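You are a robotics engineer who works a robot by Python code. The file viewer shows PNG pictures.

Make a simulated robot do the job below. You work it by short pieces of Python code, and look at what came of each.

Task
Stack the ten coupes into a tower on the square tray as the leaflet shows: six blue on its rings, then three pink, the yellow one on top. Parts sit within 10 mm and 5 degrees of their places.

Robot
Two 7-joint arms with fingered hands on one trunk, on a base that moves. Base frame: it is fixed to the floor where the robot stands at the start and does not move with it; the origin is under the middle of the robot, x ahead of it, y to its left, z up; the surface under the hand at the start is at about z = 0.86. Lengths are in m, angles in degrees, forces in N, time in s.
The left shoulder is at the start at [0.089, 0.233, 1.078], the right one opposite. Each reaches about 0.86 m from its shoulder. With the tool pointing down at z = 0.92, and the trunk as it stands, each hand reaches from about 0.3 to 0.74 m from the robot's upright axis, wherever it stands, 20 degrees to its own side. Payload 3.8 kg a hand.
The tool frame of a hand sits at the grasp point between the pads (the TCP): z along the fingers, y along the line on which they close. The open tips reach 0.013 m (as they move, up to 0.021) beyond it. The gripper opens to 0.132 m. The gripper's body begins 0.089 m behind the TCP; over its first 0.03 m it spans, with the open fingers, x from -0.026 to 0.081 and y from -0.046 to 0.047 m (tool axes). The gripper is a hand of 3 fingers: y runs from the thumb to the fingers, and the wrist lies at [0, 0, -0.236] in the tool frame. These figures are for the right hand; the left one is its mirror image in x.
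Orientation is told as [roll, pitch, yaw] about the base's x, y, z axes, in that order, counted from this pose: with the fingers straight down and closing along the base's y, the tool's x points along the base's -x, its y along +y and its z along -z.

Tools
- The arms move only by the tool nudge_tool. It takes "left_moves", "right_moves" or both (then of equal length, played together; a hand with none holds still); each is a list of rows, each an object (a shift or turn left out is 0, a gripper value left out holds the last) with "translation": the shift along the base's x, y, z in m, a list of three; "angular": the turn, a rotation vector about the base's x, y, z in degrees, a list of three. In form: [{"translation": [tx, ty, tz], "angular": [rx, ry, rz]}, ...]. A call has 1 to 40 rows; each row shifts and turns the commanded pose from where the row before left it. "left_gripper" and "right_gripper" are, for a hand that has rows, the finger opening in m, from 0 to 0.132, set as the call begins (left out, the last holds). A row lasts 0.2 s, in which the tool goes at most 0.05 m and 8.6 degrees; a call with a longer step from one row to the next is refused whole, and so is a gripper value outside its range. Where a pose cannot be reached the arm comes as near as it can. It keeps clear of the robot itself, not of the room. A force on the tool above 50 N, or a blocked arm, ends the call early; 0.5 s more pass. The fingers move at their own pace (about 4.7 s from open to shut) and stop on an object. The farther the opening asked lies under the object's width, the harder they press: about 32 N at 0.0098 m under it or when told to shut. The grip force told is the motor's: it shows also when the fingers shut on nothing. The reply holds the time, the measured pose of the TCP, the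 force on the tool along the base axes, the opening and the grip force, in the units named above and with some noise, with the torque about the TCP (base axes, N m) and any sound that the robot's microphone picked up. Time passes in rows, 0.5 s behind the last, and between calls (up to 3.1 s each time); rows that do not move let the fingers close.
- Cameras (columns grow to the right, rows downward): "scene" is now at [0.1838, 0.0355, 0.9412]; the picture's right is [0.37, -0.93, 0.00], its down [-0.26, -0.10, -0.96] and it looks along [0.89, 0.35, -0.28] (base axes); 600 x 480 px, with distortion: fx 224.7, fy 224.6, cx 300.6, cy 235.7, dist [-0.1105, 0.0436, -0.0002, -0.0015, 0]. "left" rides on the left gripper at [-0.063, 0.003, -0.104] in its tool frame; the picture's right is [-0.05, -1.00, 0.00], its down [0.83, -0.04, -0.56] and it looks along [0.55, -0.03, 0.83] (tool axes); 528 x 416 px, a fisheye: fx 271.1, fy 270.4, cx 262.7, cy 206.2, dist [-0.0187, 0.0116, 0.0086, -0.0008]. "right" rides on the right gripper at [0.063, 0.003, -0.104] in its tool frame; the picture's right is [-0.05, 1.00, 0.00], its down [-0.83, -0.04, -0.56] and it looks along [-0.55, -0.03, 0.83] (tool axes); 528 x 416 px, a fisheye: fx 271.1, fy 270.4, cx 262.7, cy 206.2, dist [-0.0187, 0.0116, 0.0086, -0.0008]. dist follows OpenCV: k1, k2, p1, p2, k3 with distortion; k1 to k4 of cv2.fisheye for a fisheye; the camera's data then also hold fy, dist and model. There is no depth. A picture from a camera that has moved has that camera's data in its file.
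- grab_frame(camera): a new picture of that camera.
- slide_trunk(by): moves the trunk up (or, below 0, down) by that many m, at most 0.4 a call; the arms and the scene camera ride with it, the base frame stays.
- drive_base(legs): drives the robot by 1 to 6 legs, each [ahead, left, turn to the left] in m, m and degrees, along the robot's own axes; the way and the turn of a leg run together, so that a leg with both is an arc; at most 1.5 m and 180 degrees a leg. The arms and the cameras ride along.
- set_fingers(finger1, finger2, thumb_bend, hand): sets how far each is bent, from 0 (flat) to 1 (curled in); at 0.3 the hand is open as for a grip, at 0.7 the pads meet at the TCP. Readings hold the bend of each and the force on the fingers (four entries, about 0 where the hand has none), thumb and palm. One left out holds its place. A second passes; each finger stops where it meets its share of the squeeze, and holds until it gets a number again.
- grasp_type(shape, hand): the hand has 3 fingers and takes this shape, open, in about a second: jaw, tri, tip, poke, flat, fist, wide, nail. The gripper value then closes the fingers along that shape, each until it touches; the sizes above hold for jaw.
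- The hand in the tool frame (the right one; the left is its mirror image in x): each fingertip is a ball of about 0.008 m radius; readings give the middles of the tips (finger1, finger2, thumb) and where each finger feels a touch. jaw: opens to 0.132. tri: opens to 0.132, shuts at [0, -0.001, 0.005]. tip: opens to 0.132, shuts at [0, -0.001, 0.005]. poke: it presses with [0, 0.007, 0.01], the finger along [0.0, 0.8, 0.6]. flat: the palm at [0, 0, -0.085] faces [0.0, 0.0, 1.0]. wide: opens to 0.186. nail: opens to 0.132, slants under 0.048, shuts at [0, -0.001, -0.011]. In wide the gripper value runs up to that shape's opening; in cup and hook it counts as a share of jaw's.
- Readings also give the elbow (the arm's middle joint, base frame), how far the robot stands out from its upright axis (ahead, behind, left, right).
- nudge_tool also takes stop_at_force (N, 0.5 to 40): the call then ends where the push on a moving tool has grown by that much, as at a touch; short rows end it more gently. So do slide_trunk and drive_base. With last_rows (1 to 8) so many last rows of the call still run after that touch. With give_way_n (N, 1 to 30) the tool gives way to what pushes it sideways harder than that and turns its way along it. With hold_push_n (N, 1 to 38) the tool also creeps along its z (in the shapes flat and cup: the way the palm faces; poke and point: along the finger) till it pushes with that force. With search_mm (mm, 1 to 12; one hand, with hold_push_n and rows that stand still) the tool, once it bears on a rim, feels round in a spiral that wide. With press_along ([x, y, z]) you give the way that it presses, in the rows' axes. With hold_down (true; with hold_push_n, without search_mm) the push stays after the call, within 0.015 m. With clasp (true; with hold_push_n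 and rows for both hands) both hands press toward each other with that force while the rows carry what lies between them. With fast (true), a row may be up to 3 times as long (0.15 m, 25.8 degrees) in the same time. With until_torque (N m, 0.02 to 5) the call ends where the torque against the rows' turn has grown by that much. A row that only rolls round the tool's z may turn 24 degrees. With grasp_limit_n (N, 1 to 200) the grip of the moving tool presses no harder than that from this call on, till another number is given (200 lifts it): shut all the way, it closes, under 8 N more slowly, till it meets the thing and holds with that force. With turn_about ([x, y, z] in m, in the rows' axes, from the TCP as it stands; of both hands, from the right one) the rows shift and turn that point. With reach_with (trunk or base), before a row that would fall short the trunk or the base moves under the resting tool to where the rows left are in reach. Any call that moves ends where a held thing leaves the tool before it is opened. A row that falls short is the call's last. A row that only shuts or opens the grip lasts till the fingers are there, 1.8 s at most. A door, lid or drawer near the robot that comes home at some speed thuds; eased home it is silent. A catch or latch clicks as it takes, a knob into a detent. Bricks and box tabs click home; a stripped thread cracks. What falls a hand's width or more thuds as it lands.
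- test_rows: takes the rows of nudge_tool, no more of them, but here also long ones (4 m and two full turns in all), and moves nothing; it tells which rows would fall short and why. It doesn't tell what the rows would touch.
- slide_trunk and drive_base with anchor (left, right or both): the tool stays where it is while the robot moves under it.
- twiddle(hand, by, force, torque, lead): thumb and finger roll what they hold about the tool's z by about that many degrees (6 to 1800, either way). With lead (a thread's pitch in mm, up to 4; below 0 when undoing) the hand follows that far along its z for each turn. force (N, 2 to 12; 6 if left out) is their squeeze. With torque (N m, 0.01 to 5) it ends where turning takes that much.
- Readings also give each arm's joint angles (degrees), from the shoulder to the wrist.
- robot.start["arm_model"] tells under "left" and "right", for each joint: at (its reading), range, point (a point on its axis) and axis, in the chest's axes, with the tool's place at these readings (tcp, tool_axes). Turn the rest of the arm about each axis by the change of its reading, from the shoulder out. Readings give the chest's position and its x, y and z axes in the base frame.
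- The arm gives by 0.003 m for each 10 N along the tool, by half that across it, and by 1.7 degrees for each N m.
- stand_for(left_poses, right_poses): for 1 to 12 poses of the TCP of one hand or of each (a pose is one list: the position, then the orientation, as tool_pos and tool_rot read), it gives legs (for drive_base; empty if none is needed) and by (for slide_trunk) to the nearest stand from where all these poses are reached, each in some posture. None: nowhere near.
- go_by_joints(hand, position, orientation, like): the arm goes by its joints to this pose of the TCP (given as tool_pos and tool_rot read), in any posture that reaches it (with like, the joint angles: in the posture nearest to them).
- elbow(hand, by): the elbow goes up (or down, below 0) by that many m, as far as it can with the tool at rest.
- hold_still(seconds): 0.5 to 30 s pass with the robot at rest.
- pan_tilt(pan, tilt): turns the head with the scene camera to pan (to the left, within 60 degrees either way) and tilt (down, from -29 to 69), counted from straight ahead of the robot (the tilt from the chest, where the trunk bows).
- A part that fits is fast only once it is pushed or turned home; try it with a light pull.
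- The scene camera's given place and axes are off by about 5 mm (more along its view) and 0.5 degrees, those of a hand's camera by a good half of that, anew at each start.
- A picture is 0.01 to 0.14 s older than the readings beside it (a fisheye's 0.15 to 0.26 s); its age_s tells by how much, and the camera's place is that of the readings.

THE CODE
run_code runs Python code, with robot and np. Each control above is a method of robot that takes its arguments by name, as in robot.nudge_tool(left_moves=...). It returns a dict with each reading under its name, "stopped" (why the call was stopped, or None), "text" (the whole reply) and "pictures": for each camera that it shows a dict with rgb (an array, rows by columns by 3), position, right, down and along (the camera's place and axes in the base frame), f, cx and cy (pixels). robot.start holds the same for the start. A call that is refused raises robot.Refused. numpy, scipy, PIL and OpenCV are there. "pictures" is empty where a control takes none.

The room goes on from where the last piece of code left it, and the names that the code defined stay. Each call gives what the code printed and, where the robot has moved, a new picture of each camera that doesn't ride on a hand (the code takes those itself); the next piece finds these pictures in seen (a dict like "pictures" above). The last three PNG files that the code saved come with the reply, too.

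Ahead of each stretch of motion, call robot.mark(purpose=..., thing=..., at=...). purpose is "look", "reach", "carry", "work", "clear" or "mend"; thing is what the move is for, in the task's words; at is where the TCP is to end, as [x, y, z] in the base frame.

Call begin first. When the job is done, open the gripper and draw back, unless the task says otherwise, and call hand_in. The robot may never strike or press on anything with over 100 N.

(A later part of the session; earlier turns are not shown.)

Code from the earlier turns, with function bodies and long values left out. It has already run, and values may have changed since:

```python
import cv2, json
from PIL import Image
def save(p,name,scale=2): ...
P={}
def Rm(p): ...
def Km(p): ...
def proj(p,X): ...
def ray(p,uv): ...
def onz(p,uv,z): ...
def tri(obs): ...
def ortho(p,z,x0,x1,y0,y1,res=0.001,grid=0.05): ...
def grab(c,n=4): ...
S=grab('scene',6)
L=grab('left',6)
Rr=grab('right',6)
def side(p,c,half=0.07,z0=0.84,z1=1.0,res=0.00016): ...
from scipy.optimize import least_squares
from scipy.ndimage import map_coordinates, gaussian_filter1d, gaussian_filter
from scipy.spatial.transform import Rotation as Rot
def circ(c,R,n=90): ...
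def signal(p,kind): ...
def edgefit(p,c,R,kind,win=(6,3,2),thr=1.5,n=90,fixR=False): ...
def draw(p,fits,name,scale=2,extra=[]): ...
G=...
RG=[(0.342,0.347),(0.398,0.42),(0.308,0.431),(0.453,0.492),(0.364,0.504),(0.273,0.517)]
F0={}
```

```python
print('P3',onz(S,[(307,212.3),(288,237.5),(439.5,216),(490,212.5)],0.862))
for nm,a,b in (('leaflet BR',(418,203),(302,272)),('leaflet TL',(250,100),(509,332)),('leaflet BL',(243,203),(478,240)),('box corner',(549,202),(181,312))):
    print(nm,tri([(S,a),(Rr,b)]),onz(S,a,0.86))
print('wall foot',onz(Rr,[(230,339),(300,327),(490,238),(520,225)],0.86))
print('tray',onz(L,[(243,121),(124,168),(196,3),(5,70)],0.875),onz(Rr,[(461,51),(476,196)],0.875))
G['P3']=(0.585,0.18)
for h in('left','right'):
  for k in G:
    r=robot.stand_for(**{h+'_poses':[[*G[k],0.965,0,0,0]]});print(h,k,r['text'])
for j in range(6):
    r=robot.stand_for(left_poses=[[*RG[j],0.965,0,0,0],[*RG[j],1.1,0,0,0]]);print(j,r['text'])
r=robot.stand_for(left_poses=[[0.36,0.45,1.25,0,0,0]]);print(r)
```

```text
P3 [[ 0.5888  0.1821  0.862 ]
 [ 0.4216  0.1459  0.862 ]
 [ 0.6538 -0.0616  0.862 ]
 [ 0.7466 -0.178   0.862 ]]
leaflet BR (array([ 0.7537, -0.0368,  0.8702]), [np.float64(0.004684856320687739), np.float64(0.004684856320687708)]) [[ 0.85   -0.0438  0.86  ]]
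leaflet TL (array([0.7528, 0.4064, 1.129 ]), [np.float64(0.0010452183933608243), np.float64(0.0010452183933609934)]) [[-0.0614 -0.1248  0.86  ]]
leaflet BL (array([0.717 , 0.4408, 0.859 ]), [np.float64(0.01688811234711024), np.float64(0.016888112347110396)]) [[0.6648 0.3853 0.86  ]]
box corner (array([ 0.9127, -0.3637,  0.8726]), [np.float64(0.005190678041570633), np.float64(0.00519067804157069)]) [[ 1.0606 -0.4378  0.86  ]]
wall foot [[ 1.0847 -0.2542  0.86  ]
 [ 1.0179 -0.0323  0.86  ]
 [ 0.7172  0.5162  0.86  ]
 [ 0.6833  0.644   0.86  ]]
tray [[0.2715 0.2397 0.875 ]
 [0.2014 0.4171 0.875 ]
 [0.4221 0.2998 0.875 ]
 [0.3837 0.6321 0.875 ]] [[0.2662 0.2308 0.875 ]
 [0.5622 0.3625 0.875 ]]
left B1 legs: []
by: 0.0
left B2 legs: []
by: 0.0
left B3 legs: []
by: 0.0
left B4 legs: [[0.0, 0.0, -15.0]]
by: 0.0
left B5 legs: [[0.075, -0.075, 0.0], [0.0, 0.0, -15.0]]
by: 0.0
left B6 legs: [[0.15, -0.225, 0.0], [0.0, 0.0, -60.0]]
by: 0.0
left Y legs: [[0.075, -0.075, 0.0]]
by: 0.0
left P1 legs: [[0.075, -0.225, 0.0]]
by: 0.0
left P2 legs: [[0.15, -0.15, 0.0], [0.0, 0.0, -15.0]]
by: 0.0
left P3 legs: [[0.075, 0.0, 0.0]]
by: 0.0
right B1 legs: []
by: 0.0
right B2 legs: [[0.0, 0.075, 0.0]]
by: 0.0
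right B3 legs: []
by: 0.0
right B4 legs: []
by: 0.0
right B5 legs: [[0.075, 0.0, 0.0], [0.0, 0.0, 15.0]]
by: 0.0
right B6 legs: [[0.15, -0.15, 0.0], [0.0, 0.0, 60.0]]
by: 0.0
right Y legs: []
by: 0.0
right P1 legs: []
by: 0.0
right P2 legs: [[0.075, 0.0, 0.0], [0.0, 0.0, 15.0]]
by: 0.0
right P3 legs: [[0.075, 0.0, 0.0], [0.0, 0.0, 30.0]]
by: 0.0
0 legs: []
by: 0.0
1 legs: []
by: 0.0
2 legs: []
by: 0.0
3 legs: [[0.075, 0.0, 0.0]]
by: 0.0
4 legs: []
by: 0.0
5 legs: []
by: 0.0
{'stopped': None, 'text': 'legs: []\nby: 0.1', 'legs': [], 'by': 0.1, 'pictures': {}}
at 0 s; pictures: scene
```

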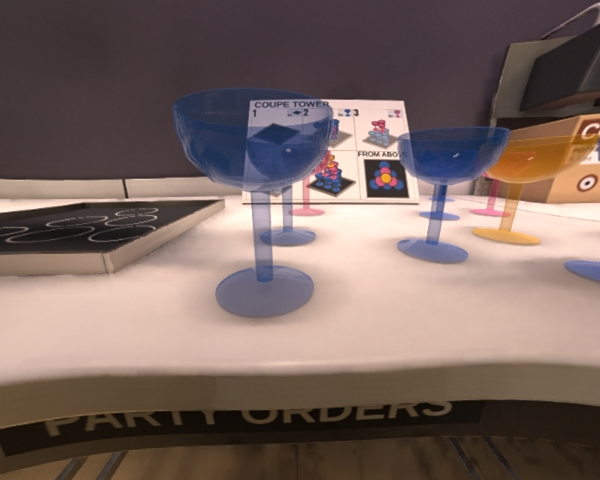

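```python
AM=robot.start['arm_model']
def rodr(a,t):
    K=np.array([[0,-a[2],a[1]],[a[2],0,-a[0]],[-a[1],a[0],0]]);return np.eye(3)+np.sin(t)*K+(1-np.cos(t))*K@K
_A={h:(np.array(AM[h]['at']),np.array(AM[h]['point']),np.array(AM[h]['axis'])/np.linalg.norm(AM[h]['axis'],axis=1)[:,None],np.array(AM[h]['tcp']),np.array(AM[h]['tool_axes']).T,np.array(AM[h]['range'])) for h in AM}
def fk(h,q,ch):
    at,pt,ax,tcp,TA,rg=_A[h];R=np.eye(3);t=np.zeros(3);pts=[]
    for i in range(7):
        pts.append(R@pt[i]+t)
        Ri=rodr(ax[i],np.radians(q[i]-at[i]));t=t+R@(pt[i]-Ri@pt[i]);R=R@Ri
    cp,cR=ch
    return cp+cR@(R@tcp+t),cR@R@TA,np.array(pts)@cR.T+cp
R0=np.diag([-1.,1,-1])
def toolR(rpy): return Rot.from_euler('xyz',rpy,degrees=True).as_matrix()@R0
def chest(r): return np.array(r['chest position']),np.array(r['chest axes']).T
ch0=chest(robot.start)
print(fk('left',robot.start['left_joint angles'],ch0))
def ik(h,pos,R,ch,q0,freeyaw=False,marg=2):
    rg=_A[h][5]
    def f(q):
        p,Rt,_=fk(h,q,ch)
        e=(Rt[:,2]-R[:,2]) if freeyaw else Rot.from_matrix(Rt@R.T).as_rotvec()
        return np.r_[(p-pos)*1000,e*200,(q-q0)*0.005]
    s=least_squares(f,np.clip(q0,rg[:,0]+marg+.1,rg[:,1]-marg-.1),bounds=(rg[:,0]+marg,rg[:,1]-marg),max_nfev=60)
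    return s.x,np.linalg.norm(s.fun[:6])
qL=np.array(robot.start['left_joint angles']);qR=np.array(robot.start['right_joint angles'])
np.set_printoptions(precision=3,suppress=True,linewidth=150)
for k,xy in list(G.items())+list(enumerate(RG)):
    for z in (0.965,1.1):
        q,e=ik('left',np.r_[xy,z],R0,ch0,qL,True);print(k,z,q.round(),round(e,1),fk('left',q,ch0)[2][3])
print(proj(L,[S['position'],ch0[0],[0,0,0],[0,0,0.86]])*2)
for k in ['P3','B4','Y','B5']:
    d=np.r_[G[k],0.965]-robot.start['left_tool_pos']
    print(k,robot.test_rows(left_moves=[{'translation':[d[0],d[1],0]},{'translation':[0,0,d[2]]}])['text'])
```

```text
(array([0.303 , 0.2146, 1.1036]), array([[-1.    , -0.0005, -0.0006],
       [-0.0004,  1.    , -0.0014],
       [ 0.0005, -0.0013, -1.    ]]), array([[0.0604, 0.1731, 1.0581],
       [0.0894, 0.2325, 1.078 ],
       [0.1403, 0.3098, 1.1062],
       [0.2717, 0.4738, 1.1934],
       [0.2953, 0.3979, 1.2536],
       [0.3031, 0.215 , 1.34  ],
       [0.3031, 0.2149, 1.2849]]))
B1 0.965 [116.  60. -51. 139. -64. 100.  -2.] 0.0 [0.367 0.389 1.137]
B1 1.1 [133.  60. -46. 122. -47. 110.  -2.] 0.0 [0.348 0.373 1.214]
B2 0.965 [113.  67. -56. 119. -73. 103.  -2.] 0.0 [0.347 0.422 1.127]
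B2 1.1 [132.  66. -58. 104. -60. 113.  -2.] 0.0 [0.337 0.398 1.206]
B3 0.965 [124.  40. -65. 102. -77. 100.  -2.] 0.0 [0.404 0.274 1.141]
B3 1.1 [138.  39. -60.  87. -66. 111.  -2.] 0.0 [0.381 0.253 1.218]
B4 0.965 [133.  17. -70.  79. -77.  97.  -2.] 0.0 [0.389 0.139 1.16 ]
B4 1.1 [147.  16. -65.  63. -68. 108.  -2.] 0.0 [0.351 0.119 1.235]
B5 0.965 [133.   6. -67.  11. -93. 101.  -9.] 3.4 [0.368 0.08  1.143]
B5 1.1 [ 148.   10. -103.   11.  -54.  103.  -33.] 29.4 [0.349 0.089 1.211]
B6 0.965 [ 126.    8.  -59.   11. -107.   60. -152.] 176.5 [0.385 0.104 1.11 ]
B6 1.1 [ 138.   12.  -99.   11.  -65.   60. -111.] 192.8 [0.375 0.107 1.165]
Y 0.965 [132.  19. -73.  61. -79.  98.  -2.] 0.0 [0.393 0.149 1.154]
Y 1.1 [147.  13. -71.  37. -74. 110.  -2.] 0.0 [0.349 0.103 1.225]
P1 0.965 [142. -12. -87.  11. -67.  87. -36.] 50.1 [ 0.3   -0.006  1.139]
P1 1.1 [152.  -7. -76.  11. -72.  93. -64.] 73.3 [0.288 0.006 1.203]
P2 0.965 [133.   1. -69.  11. -92.  81.  61.] 81.9 [0.356 0.057 1.133]
P2 1.1 [146.   5. -98.  11. -59.  84.  84.] 103.7 [0.342 0.065 1.194]
P3 0.965 [117.  59. -67.  80. -83. 103.  -2.] 0.0 [0.373 0.379 1.132]
P3 1.1 [136.  55. -73.  63. -75. 113.  -2.] 0.0 [0.364 0.339 1.213]
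0 0.965 [108. 115. -61. 132. -64.  93.  -2.] 0.0 [0.116 0.54  1.173]
0 1.1 [ 168.  107. -101.  117.  -56.  113.  117.] 8.5 [0.149 0.53  1.194]
1 0.965 [104. 114. -64. 115. -69.  94.  -2.] 0.0 [0.126 0.541 1.17 ]
1 1.1 [ 168.  106. -109.  101.  -66.  113.  129.] 11.8 [0.154 0.529 1.193]
2 0.965 [112. 131. -72. 129. -66.  93.  -2.] 0.0 [0.029 0.535 1.174]
2 1.1 [ 95. 126. -35. 112. -53. 113.  -2.] 0.0 [0.058 0.528 1.204]
3 0.965 [101. 107. -64.  94. -74.  97.  -2.] 0.0 [0.161 0.538 1.158]
3 1.1 [ 163.  100. -112.   79.  -72.  113.   -2.] 0.0 [0.182 0.513 1.212]
4 0.965 [105. 124. -72. 110. -69.  93.  -2.] 0.0 [0.068 0.539 1.177]
4 1.1 [ 76. 121. -25.  92. -62. 113.  -2.] 0.0 [0.095 0.527 1.207]
5 0.965 [113. 141. -79. 120. -69.  95.  -2.] 0.0 [-0.024  0.522  1.167]
5 1.1 [100. 136. -49. 104. -58. 113.  -2.] 0.0 [0.004 0.516 1.206]
[[790.026 429.432]
 [816.656 698.217]
 [611.864 259.213]
 [728.918 534.363]]
P3 every row is in reach
left fingertips at the last pose, as now bent (base frame): [[0.597, 0.253, 0.96], [0.573, 0.253, 0.96], [0.585, 0.104, 0.961]]
B4 left hand would fall short: row 1, 2 (row 1: the arm would meet the other arm; short by 0.141 m and 0.0 degrees; the last pose is in reach with the trunk moved by 0.05 m; with reach_with the robot looks for a place from which the rows are in reach)
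left fingertips at the last pose, as now bent (base frame): [[0.416, -0.084, 0.96], [0.392, -0.084, 0.96], [0.404, -0.233, 0.961]]
Y every row is in reach
left fingertips at the last pose, as now bent (base frame): [[0.525, -0.048, 0.96], [0.501, -0.048, 0.96], [0.513, -0.197, 0.961]]
B5 left hand would fall short: row 1, 2 (row 1: the arm is stretched; short by 0.051 m and 0.0 degrees; no clear posture reaches the last pose from here; it does with the base 0.1 m ahead and 0.0 to the left; it does with the tool turned by [0.0, -15.0, 0.0] degrees about the base axes; with reach_with the robot looks for a place from which the rows are in reach)
left fingertips at the last pose, as now bent (base frame): [[0.642, 0.01, 0.96], [0.618, 0.01, 0.96], [0.63, -0.139, 0.961]]
at 0 s; pictures: scene
```

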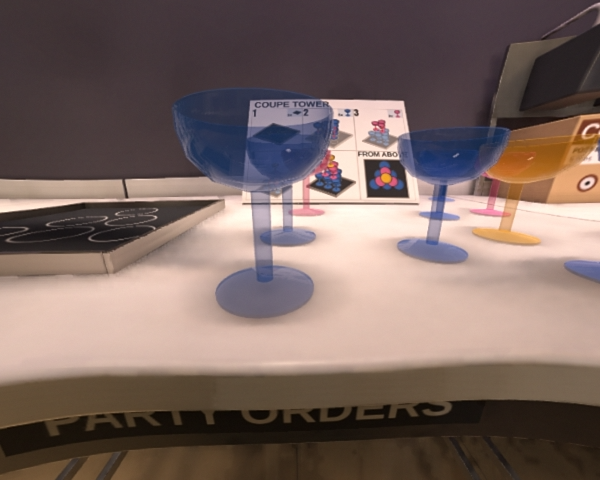

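```python
np.set_printoptions(precision=4,suppress=True,linewidth=150)
def tipsW(r,h='left'):
    return np.array(r[h+'_tool_pos'])+np.array(r[h+'_fingertips'])@toolR(r[h+'_tool_rot']).T
def ball(p,c,rad=0.008,n=40):
    d=c-p['position'];D=np.linalg.norm(d);d/=D;e=np.cross(d,p['right']);e/=np.linalg.norm(e);f=np.cross(d,e);a=np.linspace(0,2*np.pi,n,endpoint=False)
    rr=rad/np.sqrt(1-(rad/D)**2)
    return c+rr*(np.outer(np.cos(a),e)+np.outer(np.sin(a),f))
def crop(p,u0,v0,u1,v1,sc,extra=[],pts=[]):
    im=cv2.resize(p['rgb'][v0:v1,u0:u1],None,fx=sc,fy=sc,interpolation=cv2.INTER_CUBIC)
    for X in extra:
        for q in proj(p,X): cv2.circle(im,tuple(int(round(v)) for v in (q-[u0,v0]+.5)*sc-.5),1,(255,0,0),-1)
    for Q in pts:
        for q in Q: cv2.circle(im,tuple(int(round(v)) for v in (q-[u0,v0]+.5)*sc-.5),1,(0,255,0),-1)
    return im
T=tipsW(robot.start);B=[ball(L,t) for t in T]
Image.fromarray(np.hstack([crop(L,75,130,145,220,8,B),crop(L,375,150,445,240,8,B)])).save('a.png')
Image.fromarray(np.hstack([ortho(L,0,-1.2,0.8,-1.5,0.9,0.004,0.2),ortho(Rr,0,-1.2,0.8,-1.5,0.9,0.004,0.2)])).save('b.png')
Rt=toolR(robot.start['left_tool_rot']);print((L['position']-robot.start['left_tool_pos'])@Rt, Rm(L)@Rt)
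```

```text
[-0.0627  0.0029 -0.1041] [[-0.0522 -0.9986  0.0023]
 [ 0.8307 -0.0447 -0.555 ]
 [ 0.5543 -0.027   0.8319]]
at 0 s; pictures: a.png, b.png
```

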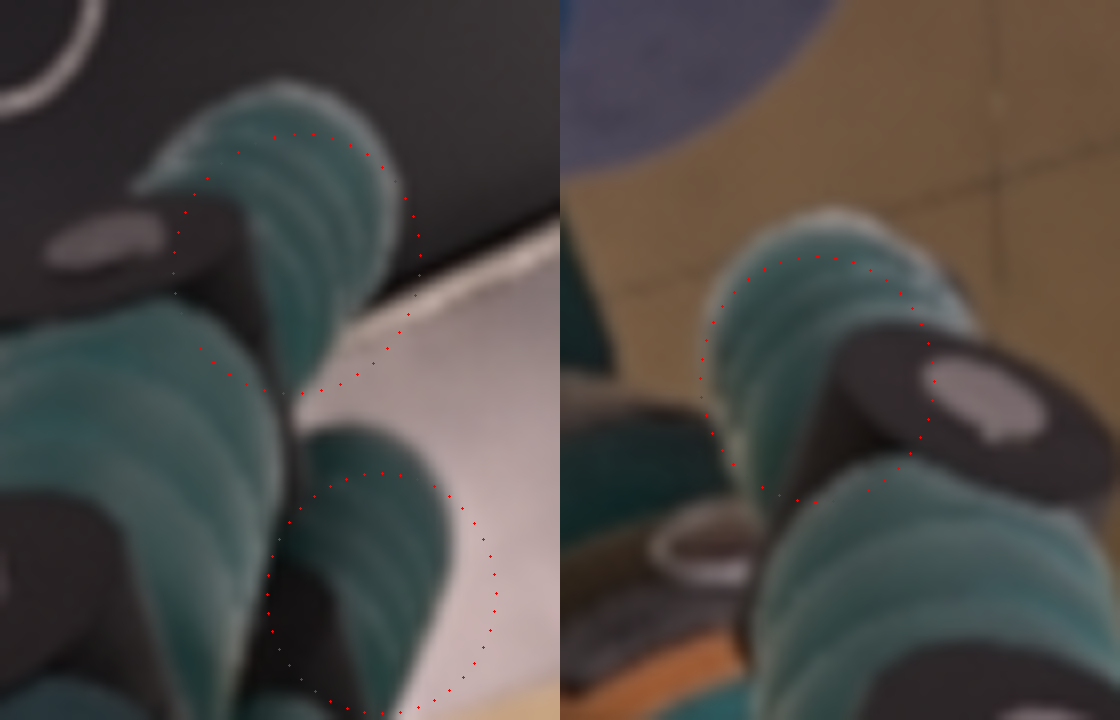

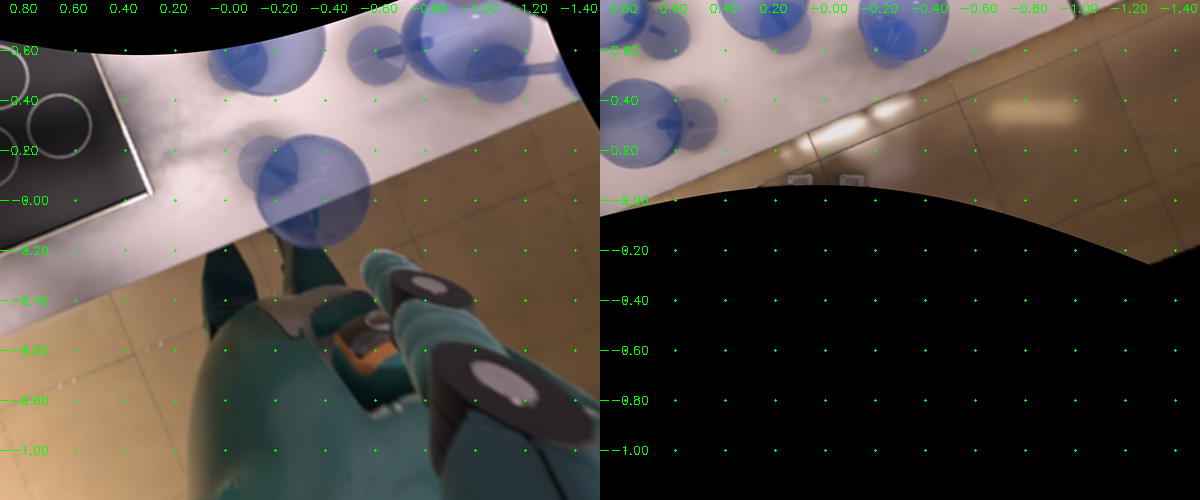

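```python
def show(r,h='left'):
    print('t',r['t'],'stopped',r['stopped'])
    for k in('tool_pos','tool_rot','force','gripper_width','grasp_force','finger forces','fingertips','joint angles','elbow'): print(' ',k,r.get(h+'_'+k))
    print('  base',r['robot x, y, heading'],'trunk',r['trunk travel left (down, up)'],'out',r['stands out'])
robot.mark(purpose='reach',thing='first blue coupe',at=[0.298,0.106,0.965])
r=robot.slide_trunk(by=0.105);print(r['text'])
last=r
L1=grab('left');R1=grab('right');S1=grab('scene')
print(L1['spread'],L1['position'])
save(L1,'a.png');save(R1,'b.png')
```

```text
t: 1.8
left_tool_pos: [0.3056, 0.2162, 1.2053]
left_tool_rot: [-0.2, 0.6, -0.1]
left_force: [0.3, 0.6, -0.3]
left_wrist_torque: [-0.04, -0.01, -0.01]
left_gripper_width: 0.1318
left_grasp_force: 0.0
left_shape: jaw
left_bend: [0.3, 0.3, 0.3]
left_finger forces: [0.1, 0.1, 0.0, 0.0, 0.0, 0.1]
left_fingertips: [[-0.0119, 0.0746, 0.0048], [0.0123, 0.074, 0.0048], [-0.0004, -0.075, 0.0041]]
left_joint angles: [102.9, 75.2, -42.1, 118.4, -52.9, 115.2, -10.7]
left_elbow: [0.2338, 0.4687, 1.3014]
right_tool_pos: [0.3597, -0.1099, 1.2827]
right_tool_rot: [0.1, 0.5, -0.2]
right_force: [0.9, 0.5, 0.3]
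right_wrist_torque: [-0.01, 0.0, -0.02]
right_gripper_width: 0.1318
right_grasp_force: 0.2
right_shape: jaw
right_bend: [0.3, 0.3, 0.3]
right_finger forces: [0.0, 0.0, 0.1, 0.1, 0.0, 0.1]
right_fingertips: [[0.0115, 0.0738, 0.0045], [-0.0118, 0.0746, 0.0048], [0.0001, -0.0753, 0.0039]]
right_joint angles: [125.4, 56.1, -60.6, 92.3, 125.6, -115.6, -13.3]
right_elbow: [0.2743, -0.3591, 1.377]
trunk travel left (down, up): [-0.473, 0.008]
robot x, y, heading: [0.0027, -0.002, 0.1]
stands out: [0.405, 0.28, 0.539, 0.43]
chest position: [-0.0077, 0.0005, 1.1773]
chest axes: [[0.9858, 0.0, -0.1679], [0.0, 1.0, 0.0], [0.1679, 0.0, 0.9858]]
head pan, tilt: [21.5, 16.4]
[0. 0. 0.] [0.3686 0.2181 1.309 ]
at 2 s; pictures: scene, a.png, b.png
```

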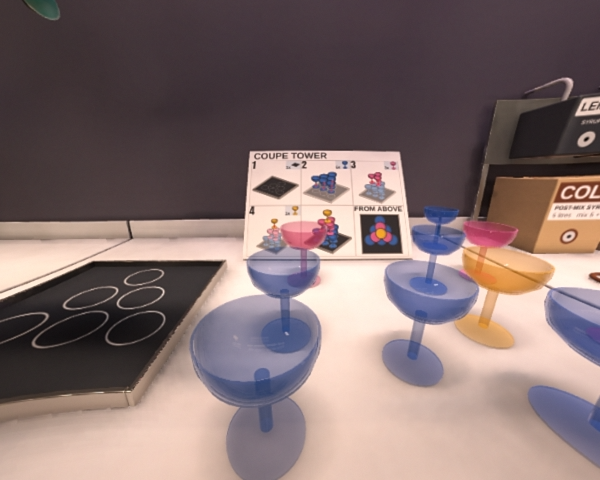

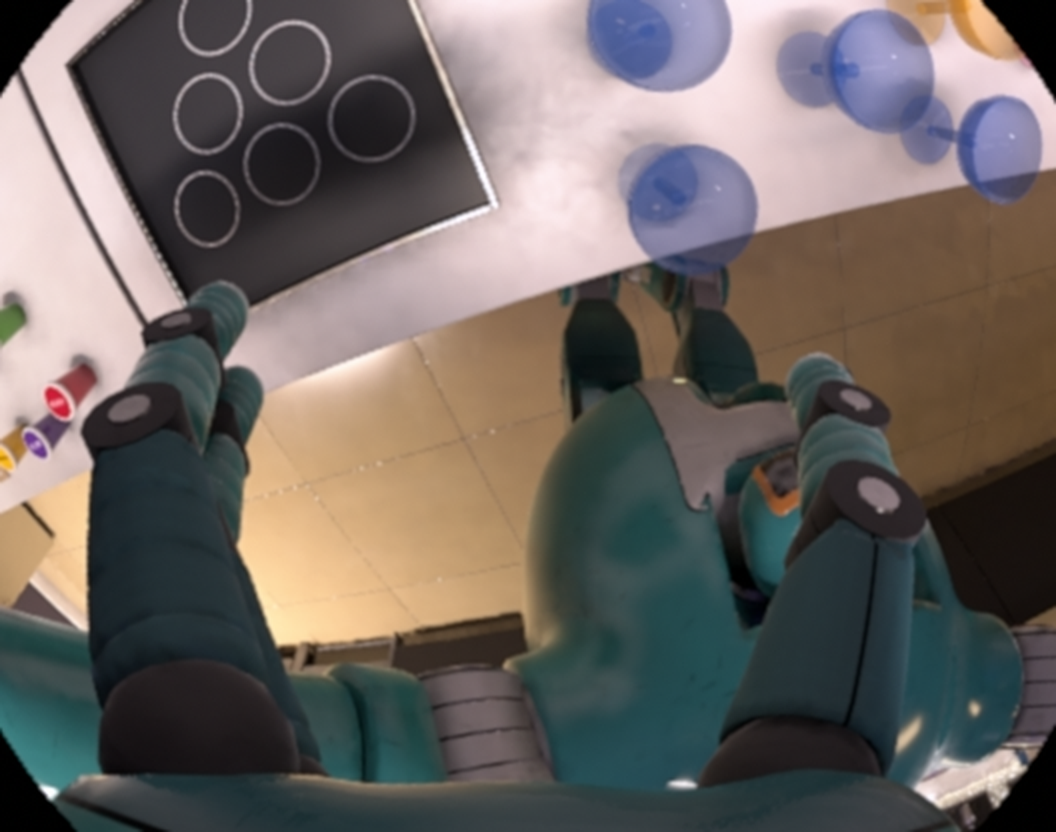

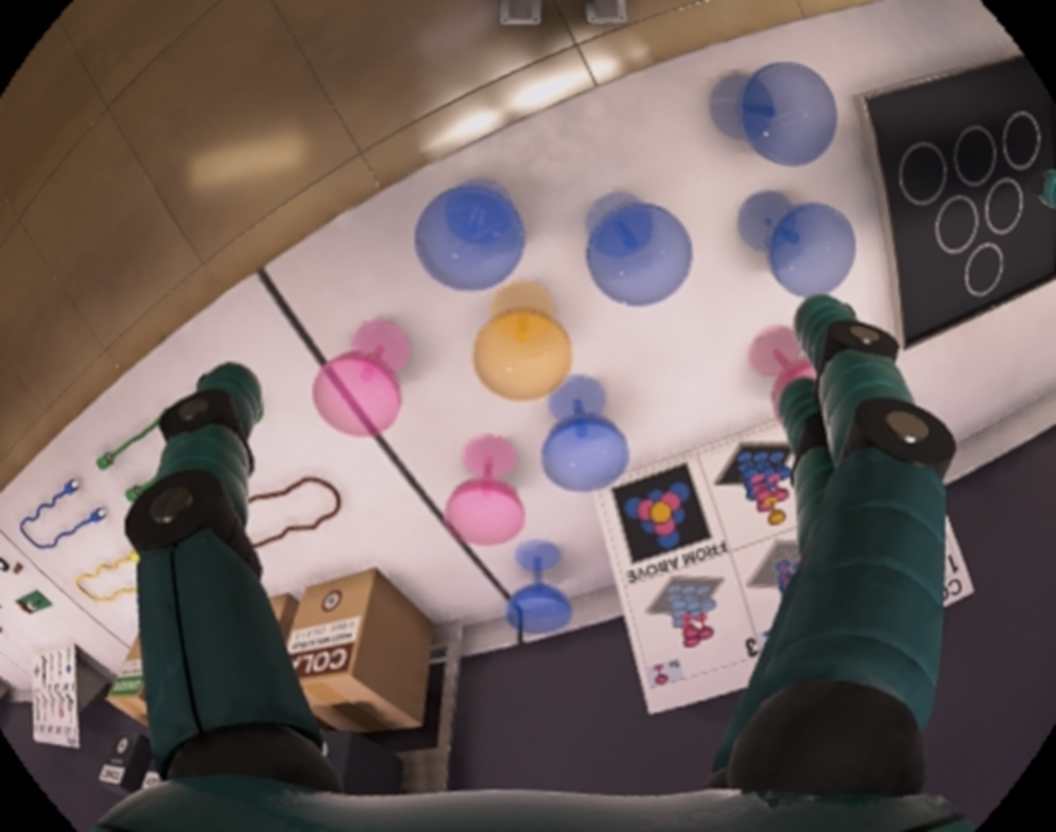

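```python
from scipy.sparse import lil_matrix
CAL={c:np.zeros(6) for c in('left','right','scene')}   # mm, deg in camera axes
GP=dict(zt=0.860,H=0.113,ztray=0.863,R=0.044,Rf=0.034,Rr=0.0356)
G['P3']=(0.575,0.178)
OBJ={k:np.array(v,float) for k,v in G.items()}
OBJ['B1']=np.array([0.298,0.106]);OBJ['B2']=np.array([0.417,0.141])
for j in range(6): OBJ['r%d'%j]=F0['L',j,'ring']['c'][:2]-[0.003,0.001]
LEV={k:-1 for k in G}     # -1 table, 0.. tower level
def zbase(k,gp=None):
    gp=gp or GP; return gp['zt'] if LEV[k]<0 else gp['ztray']+LEV[k]*gp['H']
def cor(p,c=None,own=None):
    c=CAL[p['cam']] if c is None else c
    if own is not None: c=c+own
    R=Rm(p);q=dict(p);q['position']=p['position']+c[:3]@R*1e-3
    R2=Rot.from_rotvec(np.radians(c[3:])).as_matrix().T@R
    q['right'],q['down'],q['along']=R2;return q
def circ_of(k,part,gp=None,obj=None):
    gp=gp or GP;xy=(obj or OBJ)[k]
    if part=='ring': return np.r_[xy,gp['ztray']],gp['Rr']
    if part=='rim': return np.r_[xy,zbase(k,gp)+gp['H']],gp['R']
    return np.r_[xy,zbase(k,gp)+0.001],gp['Rf']
def rimsel(q,f):
    Q=onz(q,f['pts'],f['c'][2]);n=Q-f['c'];n/=np.linalg.norm(n,axis=1)[:,None];v=q['position']-Q;v/=np.linalg.norm(v,axis=1)[:,None]
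    return np.sum(n*v,1)<0.03
PICS=[]
def addpic(p,keys,win=(5,2,1.5),verbose=True,name=None,minn=35,add=True):
    q=cor(p);obs=[];fits=[];out={}
    for k in keys:
        for part in(['ring'] if k[0]=='r' else ['rim','foot']):
            c,R=circ_of(k,part)
            if (c-q['position'])@q['along']<0.02: continue
            f=edgefit(q,c,R,'ring' if k[0]=='r' else k[0],win=win,fixR=(part!='ring'))
            if f is None or f['n']<minn or abs(f['R']-R)>0.0015: continue
            if part=='rim': f['pts']=f['pts'][rimsel(q,f)]
            if len(f['pts'])<20: continue
            obs.append((k,part,f['pts']));fits.append(f);out[k,part]=f
            if verbose: print('  ',k,part,f['c'][:2],'d(mm)',((f['c']-c)[:2]*1e3).round(1),len(f['pts']),round(f['rms']*1e3,2))
    if add: PICS.append(dict(p=p,obs=[(k,part,ray(p,pts)@Rm(p).T) for k,part,pts in obs],own=np.zeros(6),R=Rm(p)))
    if name: draw(q,fits,name)
    return out
def BA(verbose=True):
    cams=list(CAL);gk=list(GP);ok=sorted({k for P_ in PICS for k,_,_ in P_['obs']})
    x0=np.r_[np.concatenate([CAL[c] for c in cams]),[GP[k]*1e3 for k in gk],np.concatenate([OBJ[k]*1e3 for k in ok]),np.concatenate([P_['own'] for P_ in PICS])]
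    i1=18;i2=i1+len(gk);i3=i2+2*len(ok)
    sc=np.r_[[2.5]*3,[.25]*3,[2.5]*3,[.25]*3,4,4,8,[.5]*3];so=np.r_[[.4]*3,[.08]*3]
    def un(x): return {c:x[6*i:6*i+6] for i,c in enumerate(cams)},dict(zip(gk,x[i1:i2]*1e-3)),{k:x[i2+2*i:i2+2*i+2]*1e-3 for i,k in enumerate(ok)},x[i3:].reshape(-1,6)
    def fp(i,cal,gp,ob,own):
        P_=PICS[i];p=P_['p'];c=cal[p['cam']]+own[i];o=p['position']+c[:3]@P_['R']*1e-3;R2=Rot.from_rotvec(np.radians(c[3:])).as_matrix().T@P_['R'];res=[np.zeros(0)]
        for k,part,C in P_['obs']:
            cc,R=circ_of(k,part,gp,ob);r=C@R2;t=(cc[2]-o[2])/r[:,2];Q=o+r*t[:,None]-cc;d=np.linalg.norm(Q,axis=1);n=Q/d[:,None]
            g=1/np.sqrt(1+(np.sum(n*r,1)/r[:,2])**2)
            e=(d-R)*g/t*p['f']; e=np.sign(e)*0.5*np.sqrt(np.log1p((e/0.5)**2))
            res.append(e/(0.4 if part=='ring' else 1.5))
        return np.concatenate(res)
    def f(x):
        u=un(x);return np.concatenate([fp(i,*u) for i in range(len(PICS))]+[x[:18]/sc,(u[3]/so).ravel(),[(u[1]['zt']-0.86)/0.005]])
    u=un(x0);ns=[len(fp(i,*u)) for i in range(len(PICS))];N=len(f(x0));Sp=lil_matrix((N,len(x0)),dtype=int);a=0
    for i,P_ in enumerate(PICS):
        ci=cams.index(P_['p']['cam'])
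        for k,part,C in P_['obs']:
            b=a+len(C);j=ok.index(k);Sp[a:b,6*ci:6*ci+6]=1;Sp[a:b,i1:i2]=1;Sp[a:b,i2+2*j:i2+2*j+2]=1;Sp[a:b,i3+6*i:i3+6*i+6]=1;a=b
    for j in list(range(18))+list(range(i3,len(x0)))+[i1]: Sp[a,j]=1;a+=1
    from scipy.optimize._numdiff import approx_derivative,group_columns
    Sp=Sp.tocsr();gr=group_columns(Sp);x=x0.copy()
    for it in range(8):
        e=f(x);J=approx_derivative(f,x,method='2-point',abs_step=1e-4,f0=e,sparsity=(Sp,gr));Hs=(J.T@J).toarray();dx=-np.linalg.solve(Hs+1e-6*np.eye(len(x)),J.T@e);s=1
        while np.sum(f(x+s*dx)**2)>np.sum(e**2) and s>0.01: s/=2
        x+=s*dx
        if abs(s*dx).max()<0.01: break
    sd=np.sqrt(np.diag(np.linalg.inv(Hs+1e-6*np.eye(len(x)))))
    cal,gp,ob,own=un(x);CAL.update(cal);GP.update({k:float(v) for k,v in gp.items()});OBJ.update(ob)
    for P_,o in zip(PICS,own):P_['own']=o
    if verbose:
        for i,c in enumerate(cams):print(c,CAL[c].round(2),sd[6*i:6*i+6].round(2))
        print({k:round(v,4) for k,v in GP.items()},sd[i1:i2].round(2))
        print('; '.join('%s %s'%(k,OBJ[k]) for k in ok));print('xy sd',sd[i2:i2+2].round(2))
        for i in range(max(0,len(PICS)-6),len(PICS)):print(i,PICS[i]['p']['cam'],own[i].round(2),np.std(fp(i,cal,gp,ob,own)).round(2))
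CAL['left'][1]=3;CAL['right'][:3]=[2,3,0]
RK=['r%d'%j for j in range(6)]
addpic(L,['B1','B2','B3']+RK,verbose=False);addpic(L1,['B1','B2','B3','B4']+RK,verbose=False,name='a.png')
addpic(Rr,[k for k in G if k!='P3']+RK[:4],verbose=False);addpic(R1,list(G)+RK,verbose=False,name='b.png')
BA()
addpic(S1,['B1','B2','B3','B4','Y','P3']+RK[:5],win=(8,3,1.5),name='c.png',add=False);
```

```text
left [ 5.17  1.27  3.24 -0.19 -0.04 -0.22] [1.9  1.81 1.75 0.1  0.12 0.15]
right [ 5.51  1.3   1.8  -0.06 -0.14  0.19] [1.91 1.82 1.79 0.08 0.12 0.15]
scene [0. 0. 0. 0. 0. 0.] [4.  4.  8.  0.5 0.5 0.5]
{'zt': 0.8701, 'H': 0.1077, 'ztray': 0.8741, 'R': 0.0425, 'Rf': 0.033, 'Rr': 0.0342} [2.26 0.59 2.28 0.24 0.15 0.14]
B1 [0.2995 0.1043]; B2 [0.4151 0.139 ]; B3 [ 0.422  -0.0169]; B4 [ 0.4024 -0.1507]; B5 [ 0.622  -0.0615]; B6 [ 0.8815 -0.117 ]; P1 [ 0.5409 -0.2719]; P2 [ 0.6972 -0.1672]; P3 [0.5671 0.1698]; Y [ 0.5096 -0.1156]; r0 [0.3425 0.335 ]; r1 [0.3956 0.4042]; r2 [0.309  0.4155]; r3 [0.4487 0.4734]; r4 [0.362 0.485]; r5 [0.2753 0.4964]
xy sd [1.85 1.83]
0 left [ 0.86 -0.01 -0.29 -0.07  0.16  0.09] 0.14
1 left [-0.73  0.04  0.37  0.05 -0.16 -0.12] 0.17
2 right [ 0.48  0.24  1.35  0.09 -0.08  0.04] 0.18
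3 right [-0.34 -0.21 -1.31 -0.1   0.07 -0.02] 0.19
   B1 foot [0.3037 0.1073] d(mm) [4.2 3. ] 56 0.24
   B2 foot [0.4182 0.143 ] d(mm) [3.1 4. ] 67 0.35
   B3 rim [ 0.4239 -0.0111] d(mm) [1.8 5.9] 32 0.48
   B3 foot [ 0.4263 -0.0111] d(mm) [4.3 5.8] 90 0.3
   B4 foot [ 0.408  -0.1433] d(mm) [5.5 7.4] 43 0.27
   Y rim [ 0.5147 -0.1083] d(mm) [5.1 7.3] 37 0.68
   Y foot [ 0.513 -0.108] d(mm) [3.4 7.7] 56 0.49
   P3 rim [0.5713 0.1759] d(mm) [4.3 6.1] 36 0.58
   P3 foot [0.5703 0.1756] d(mm) [3.3 5.8] 51 0.61
   r0 ring [0.3447 0.3357] d(mm) [2.1 0.7] 90 0.26
   r1 ring [0.3967 0.4052] d(mm) [1.2 1. ] 90 0.37
   r2 ring [0.3107 0.414 ] d(mm) [ 1.7 -1.5] 90 0.31
   r3 ring [0.4492 0.4752] d(mm) [0.6 1.8] 90 0.69
   r4 ring [0.3626 0.4839] d(mm) [ 0.6 -1.1] 90 0.42
at 2 s; pictures: a.png, b.png, c.png
```

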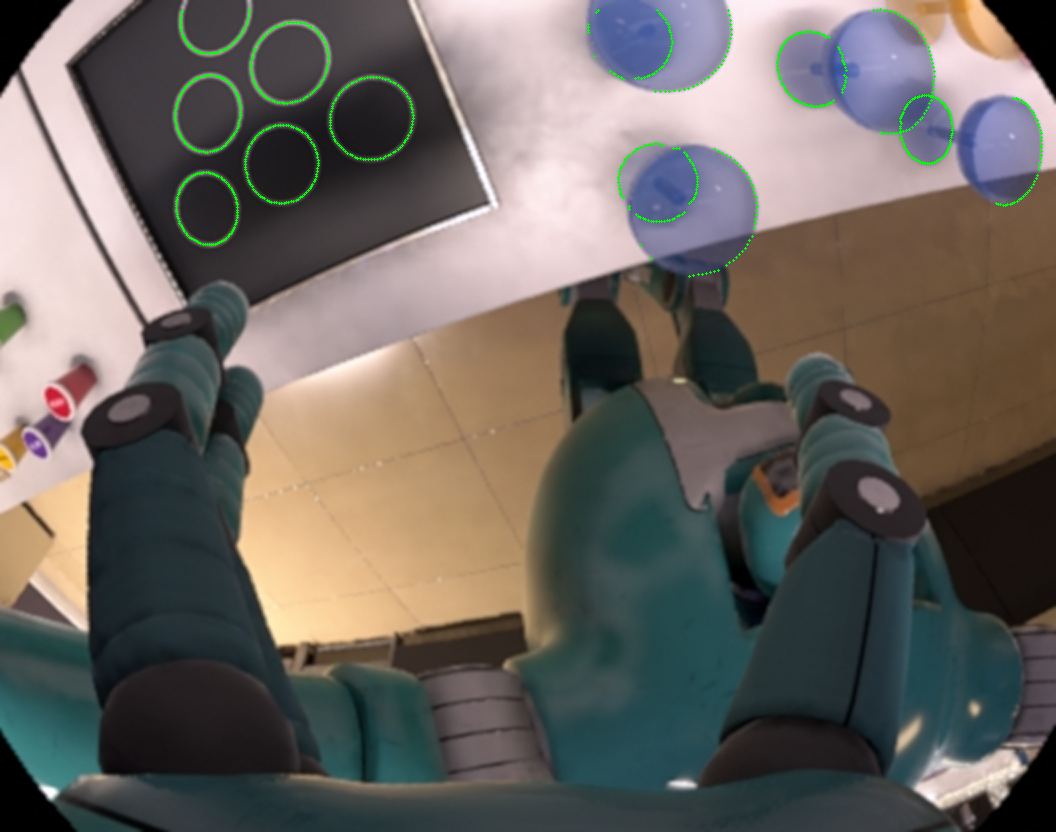

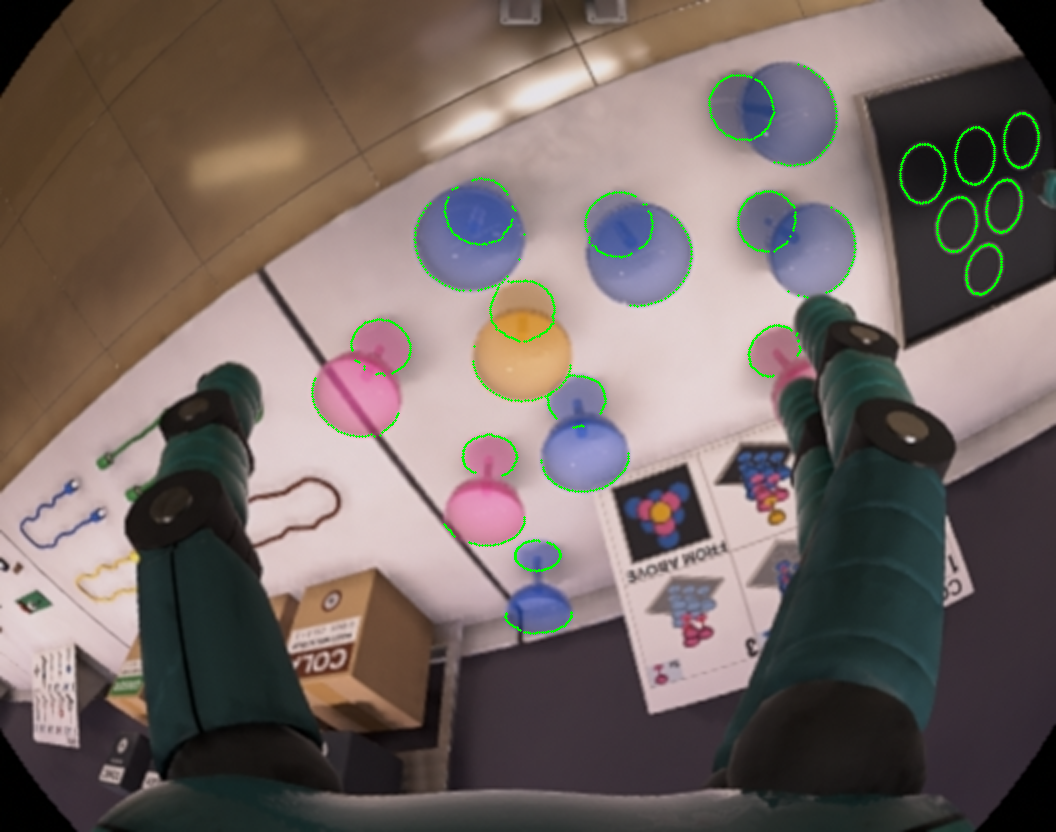

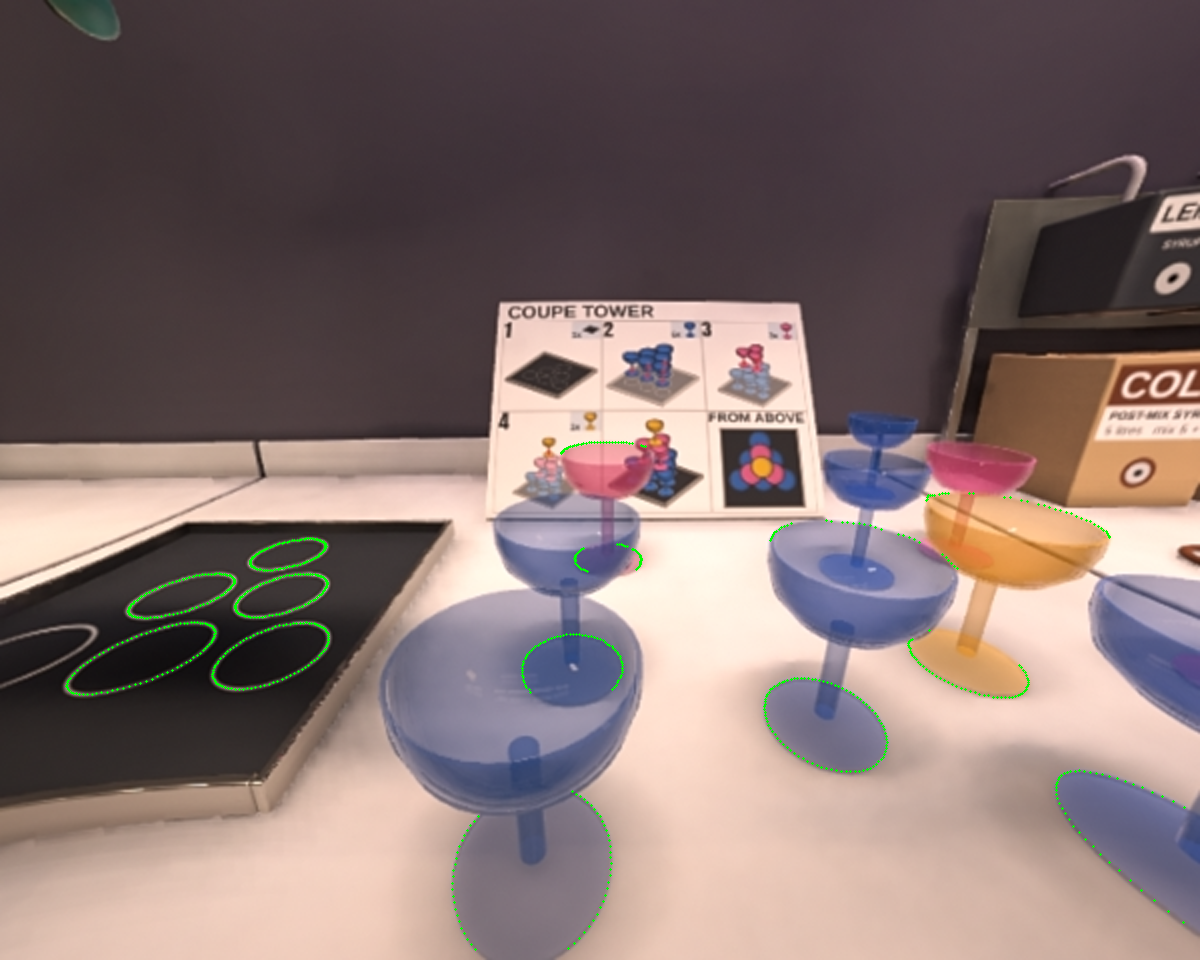

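```python
L2=grab('left');R2=grab('right');S2=grab('scene')
for a,b in((L1,L2),(R1,R2),(S1,S2)):
    print(a['position'],b['position'],a['along'],b['along'],np.abs(a['rgb'].astype(float)-b['rgb']).mean(),b['age_s'])
a=robot.grab_frame(camera='left')['pictures']['left']['rgb'];b=robot.grab_frame(camera='left')['pictures']['left']['rgb'];print(np.abs(a.astype(float)-b).mean())
PICS.clear()
addpic(L,['B1','B2','B3']+RK,verbose=False);addpic(L2,['B1','B2','B3','B4']+RK,verbose=False)
addpic(Rr,[k for k in G if k!='P3']+RK[:4],verbose=False);addpic(R2,list(G)+RK,verbose=False)
addpic(S2,['B1','B2','B3','B4','Y','P3']+RK[:5],win=(8,3,1.5),verbose=False);
BA()
```

```text
[0.3686 0.2181 1.309 ] [0.3686 0.2181 1.309 ] [-0.5618 -0.0322 -0.8266] [-0.5618 -0.0322 -0.8266] 0.45640145444832947 0.17
[ 0.2948 -0.1059  1.3859] [ 0.2948 -0.1059  1.3859] [ 0.5479 -0.0281 -0.836 ] [ 0.5479 -0.0281 -0.836 ] 5.071719296328672 0.216
[0.1994 0.0355 1.0763] [0.1994 0.0355 1.0763] [ 0.8919  0.3523 -0.2834] [ 0.8919  0.3523 -0.2834] 0.4395115740740741 0.07
0.7940720304001554
left [ 4.79  1.08  3.6  -0.18 -0.03 -0.26] [1.77 1.76 1.64 0.1  0.11 0.14]
right [ 5.77  1.2   2.23 -0.07 -0.1   0.17] [1.78 1.72 1.72 0.08 0.11 0.14]
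scene [ 1.42 -2.17 -6.07 -0.49  0.34  0.32] [1.73 1.74 1.86 0.1  0.18 0.1 ]
{'zt': 0.8694, 'H': 0.1082, 'ztray': 0.8739, 'R': 0.0424, 'Rf': 0.0331, 'Rr': 0.0342} [2.08 0.52 2.08 0.22 0.15 0.14]
B1 [0.2996 0.1047]; B2 [0.4152 0.1396]; B3 [ 0.4223 -0.0165]; B4 [ 0.4028 -0.1502]; B5 [ 0.6224 -0.0609]; B6 [ 0.8823 -0.1163]; P1 [ 0.5413 -0.2713]; P2 [ 0.6978 -0.1666]; P3 [0.5672 0.1705]; Y [ 0.5098 -0.1151]; r0 [0.3425 0.3355]; r1 [0.3955 0.4047]; r2 [0.3089 0.4159]; r3 [0.4485 0.4739]; r4 [0.3618 0.4854]; r5 [0.2752 0.4967]
xy sd [1.77 1.68]
0 left [ 0.86 -0.04 -0.29 -0.07  0.16  0.09] 0.14
1 left [-0.73  0.07  0.38  0.05 -0.16 -0.12] 0.17
2 right [ 0.49  0.24  1.37  0.09 -0.08  0.04] 0.18
3 right [-0.34 -0.21 -1.32 -0.1   0.07 -0.02] 0.19
4 scene [ 0.01 -0.02 -0.02 -0.01  0.01  0.01] 0.18
at 2 s; pictures: none, as the robot has not moved
```

```python
from scipy.spatial.transform import Slerp
def mkpath(p0,pts,rad=0.04):
    P_=[np.array(p0,float)]+[np.array(a,float) for a in pts];out=[P_[0]]
    rads=rad if isinstance(rad,(list,tuple)) else [rad]*len(P_)
    for i in range(1,len(P_)-1):
        a,b,c=P_[i-1],P_[i],P_[i+1];la=np.linalg.norm(a-b)+1e-9;lc=np.linalg.norm(c-b)+1e-9
        s=b+(a-b)/la*min(rads[i-1],la*(0.99 if i==1 else .5));e=b+(c-b)/lc*min(rads[i-1],lc*(0.99 if i==len(P_)-2 else .5))
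        for t in np.linspace(0,1,15): out.append((1-t)**2*s+2*t*(1-t)*b+t*t*e)
    out.append(P_[-1]);out=np.array(out);s=np.r_[0,np.cumsum(np.linalg.norm(np.diff(out,axis=0),axis=1)+1e-9)]
    return out,s
def mkrows(p0,rpy0,pts,rpy1,v=0.04,w=7.5,rad=0.04,still=2,rspan=(0,1),nmin=2,n=None):
    out,s=mkpath(p0,pts,rad);Ra=Rot.from_euler('xyz',rpy0,degrees=True);Rb=Rot.from_euler('xyz',rpy1,degrees=True);rv=np.degrees((Rb*Ra.inv()).as_rotvec())
    for N in ([n] if n else range(nmin,41)):
        k=np.arange(N)+.5;vel=np.minimum(1,np.minimum(k,N-k)/3.0);u=np.r_[0,np.cumsum(vel)]/vel.sum()
        X=np.stack([np.interp(u*s[-1],s,out[:,j]) for j in range(3)],1);ur=np.clip((u-rspan[0])/(rspan[1]-rspan[0]),0,1)
        dX=np.diff(X,axis=0);dA=np.outer(np.diff(ur),rv)
        if np.linalg.norm(dX,axis=1).max()<=v and np.linalg.norm(dA,axis=1).max()<=w:break
    return [{'translation':a.tolist(),'angular':b.tolist()} for a,b in zip(dX,dA)]+[{'translation':[0,0,0]} for i in range(still)]
def rowsL(pts,rpy,**k): return mkrows(last['left_tool_pos'],last['left_tool_rot'],pts,rpy,**k)
LOG=[]
def go(rows,**k):
    global last
    r=robot.nudge_tool(left_moves=rows,**k);last=r;LOG.append({a:b for a,b in r.items() if a!='pictures'});show(r)
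    ex=[l for l in r['text'].split('\n') if not l.startswith(('left_','right_','t:','trunk','robot x','stands','chest','head'))]
    if ex: print('  !!',ex)
    return r
rl=rowsL([[0.299,0.105,1.09],[0.299,0.105,1.03]],[0,0,-45],rad=0.05)
rr=mkrows(last['right_tool_pos'],last['right_tool_rot'],[[0.26,-0.47,1.17]],[0,0,-30],v=0.045)
n=max(len(rl),len(rr))-2
rl=rowsL([[0.299,0.105,1.09],[0.299,0.105,1.03]],[0,0,-45],rad=0.05,n=n)
rr=mkrows(last['right_tool_pos'],last['right_tool_rot'],[[0.26,-0.47,1.17]],[0,0,-30],n=n)
t=robot.test_rows(left_moves=rl,right_moves=rr);print(t['text'],len(rl))
if 'fall short' not in t['text']:
    robot.mark(purpose='reach',thing='first blue coupe',at=[0.299,0.105,0.966])
    r=go(rl,right_moves=rr,left_gripper=0.11);print(r['pictures'].keys(),r['right_tool_pos'])
    L3=grab('left');R3=grab('right');S3=grab('scene');save(L3,'a.png');save(R3,'b.png')
```

```text
every row is in reach
left fingertips at the last pose, as now bent (base frame): [[0.357, 0.148, 1.028], [0.34, 0.165, 1.028], [0.244, 0.051, 1.029]]
right fingertips at the last pose, as now bent (base frame): [[0.282, -0.4, 1.168], [0.303, -0.412, 1.168], [0.219, -0.535, 1.169]] 14
t 4.7 stopped None
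  tool_pos [0.296, 0.104, 1.0329]
  tool_rot [0.0, -0.5, -44.6]
  force [-0.1, 0.1, -0.4]
  gripper_width 0.1087
  grasp_force 0.1
  finger forces [0.1, 0.0, 0.1, 0.0, 0.1, 0.1]
  fingertips [[-0.012, 0.0635, 0.0052], [0.0115, 0.0629, 0.0049], [-0.0003, -0.0643, 0.0043]]
  joint angles [96.3, 57.4, -61.9, 133.1, -75.7, 93.2, -36.9]
  elbow [0.3076, 0.4038, 1.2438]
  base [0.0027, -0.002, 0.1] trunk [-0.473, 0.008] out [0.375, 0.28, 0.468, 0.613]
  !! ["left joints allow a turn about the tool's z of: [130.0, -210.0]", "right joints allow a turn about the tool's z of: [210.0, -130.0]"]
dict_keys([]) [0.2571, -0.4695, 1.173]
at 5 s; pictures: scene, a.png, b.png
```

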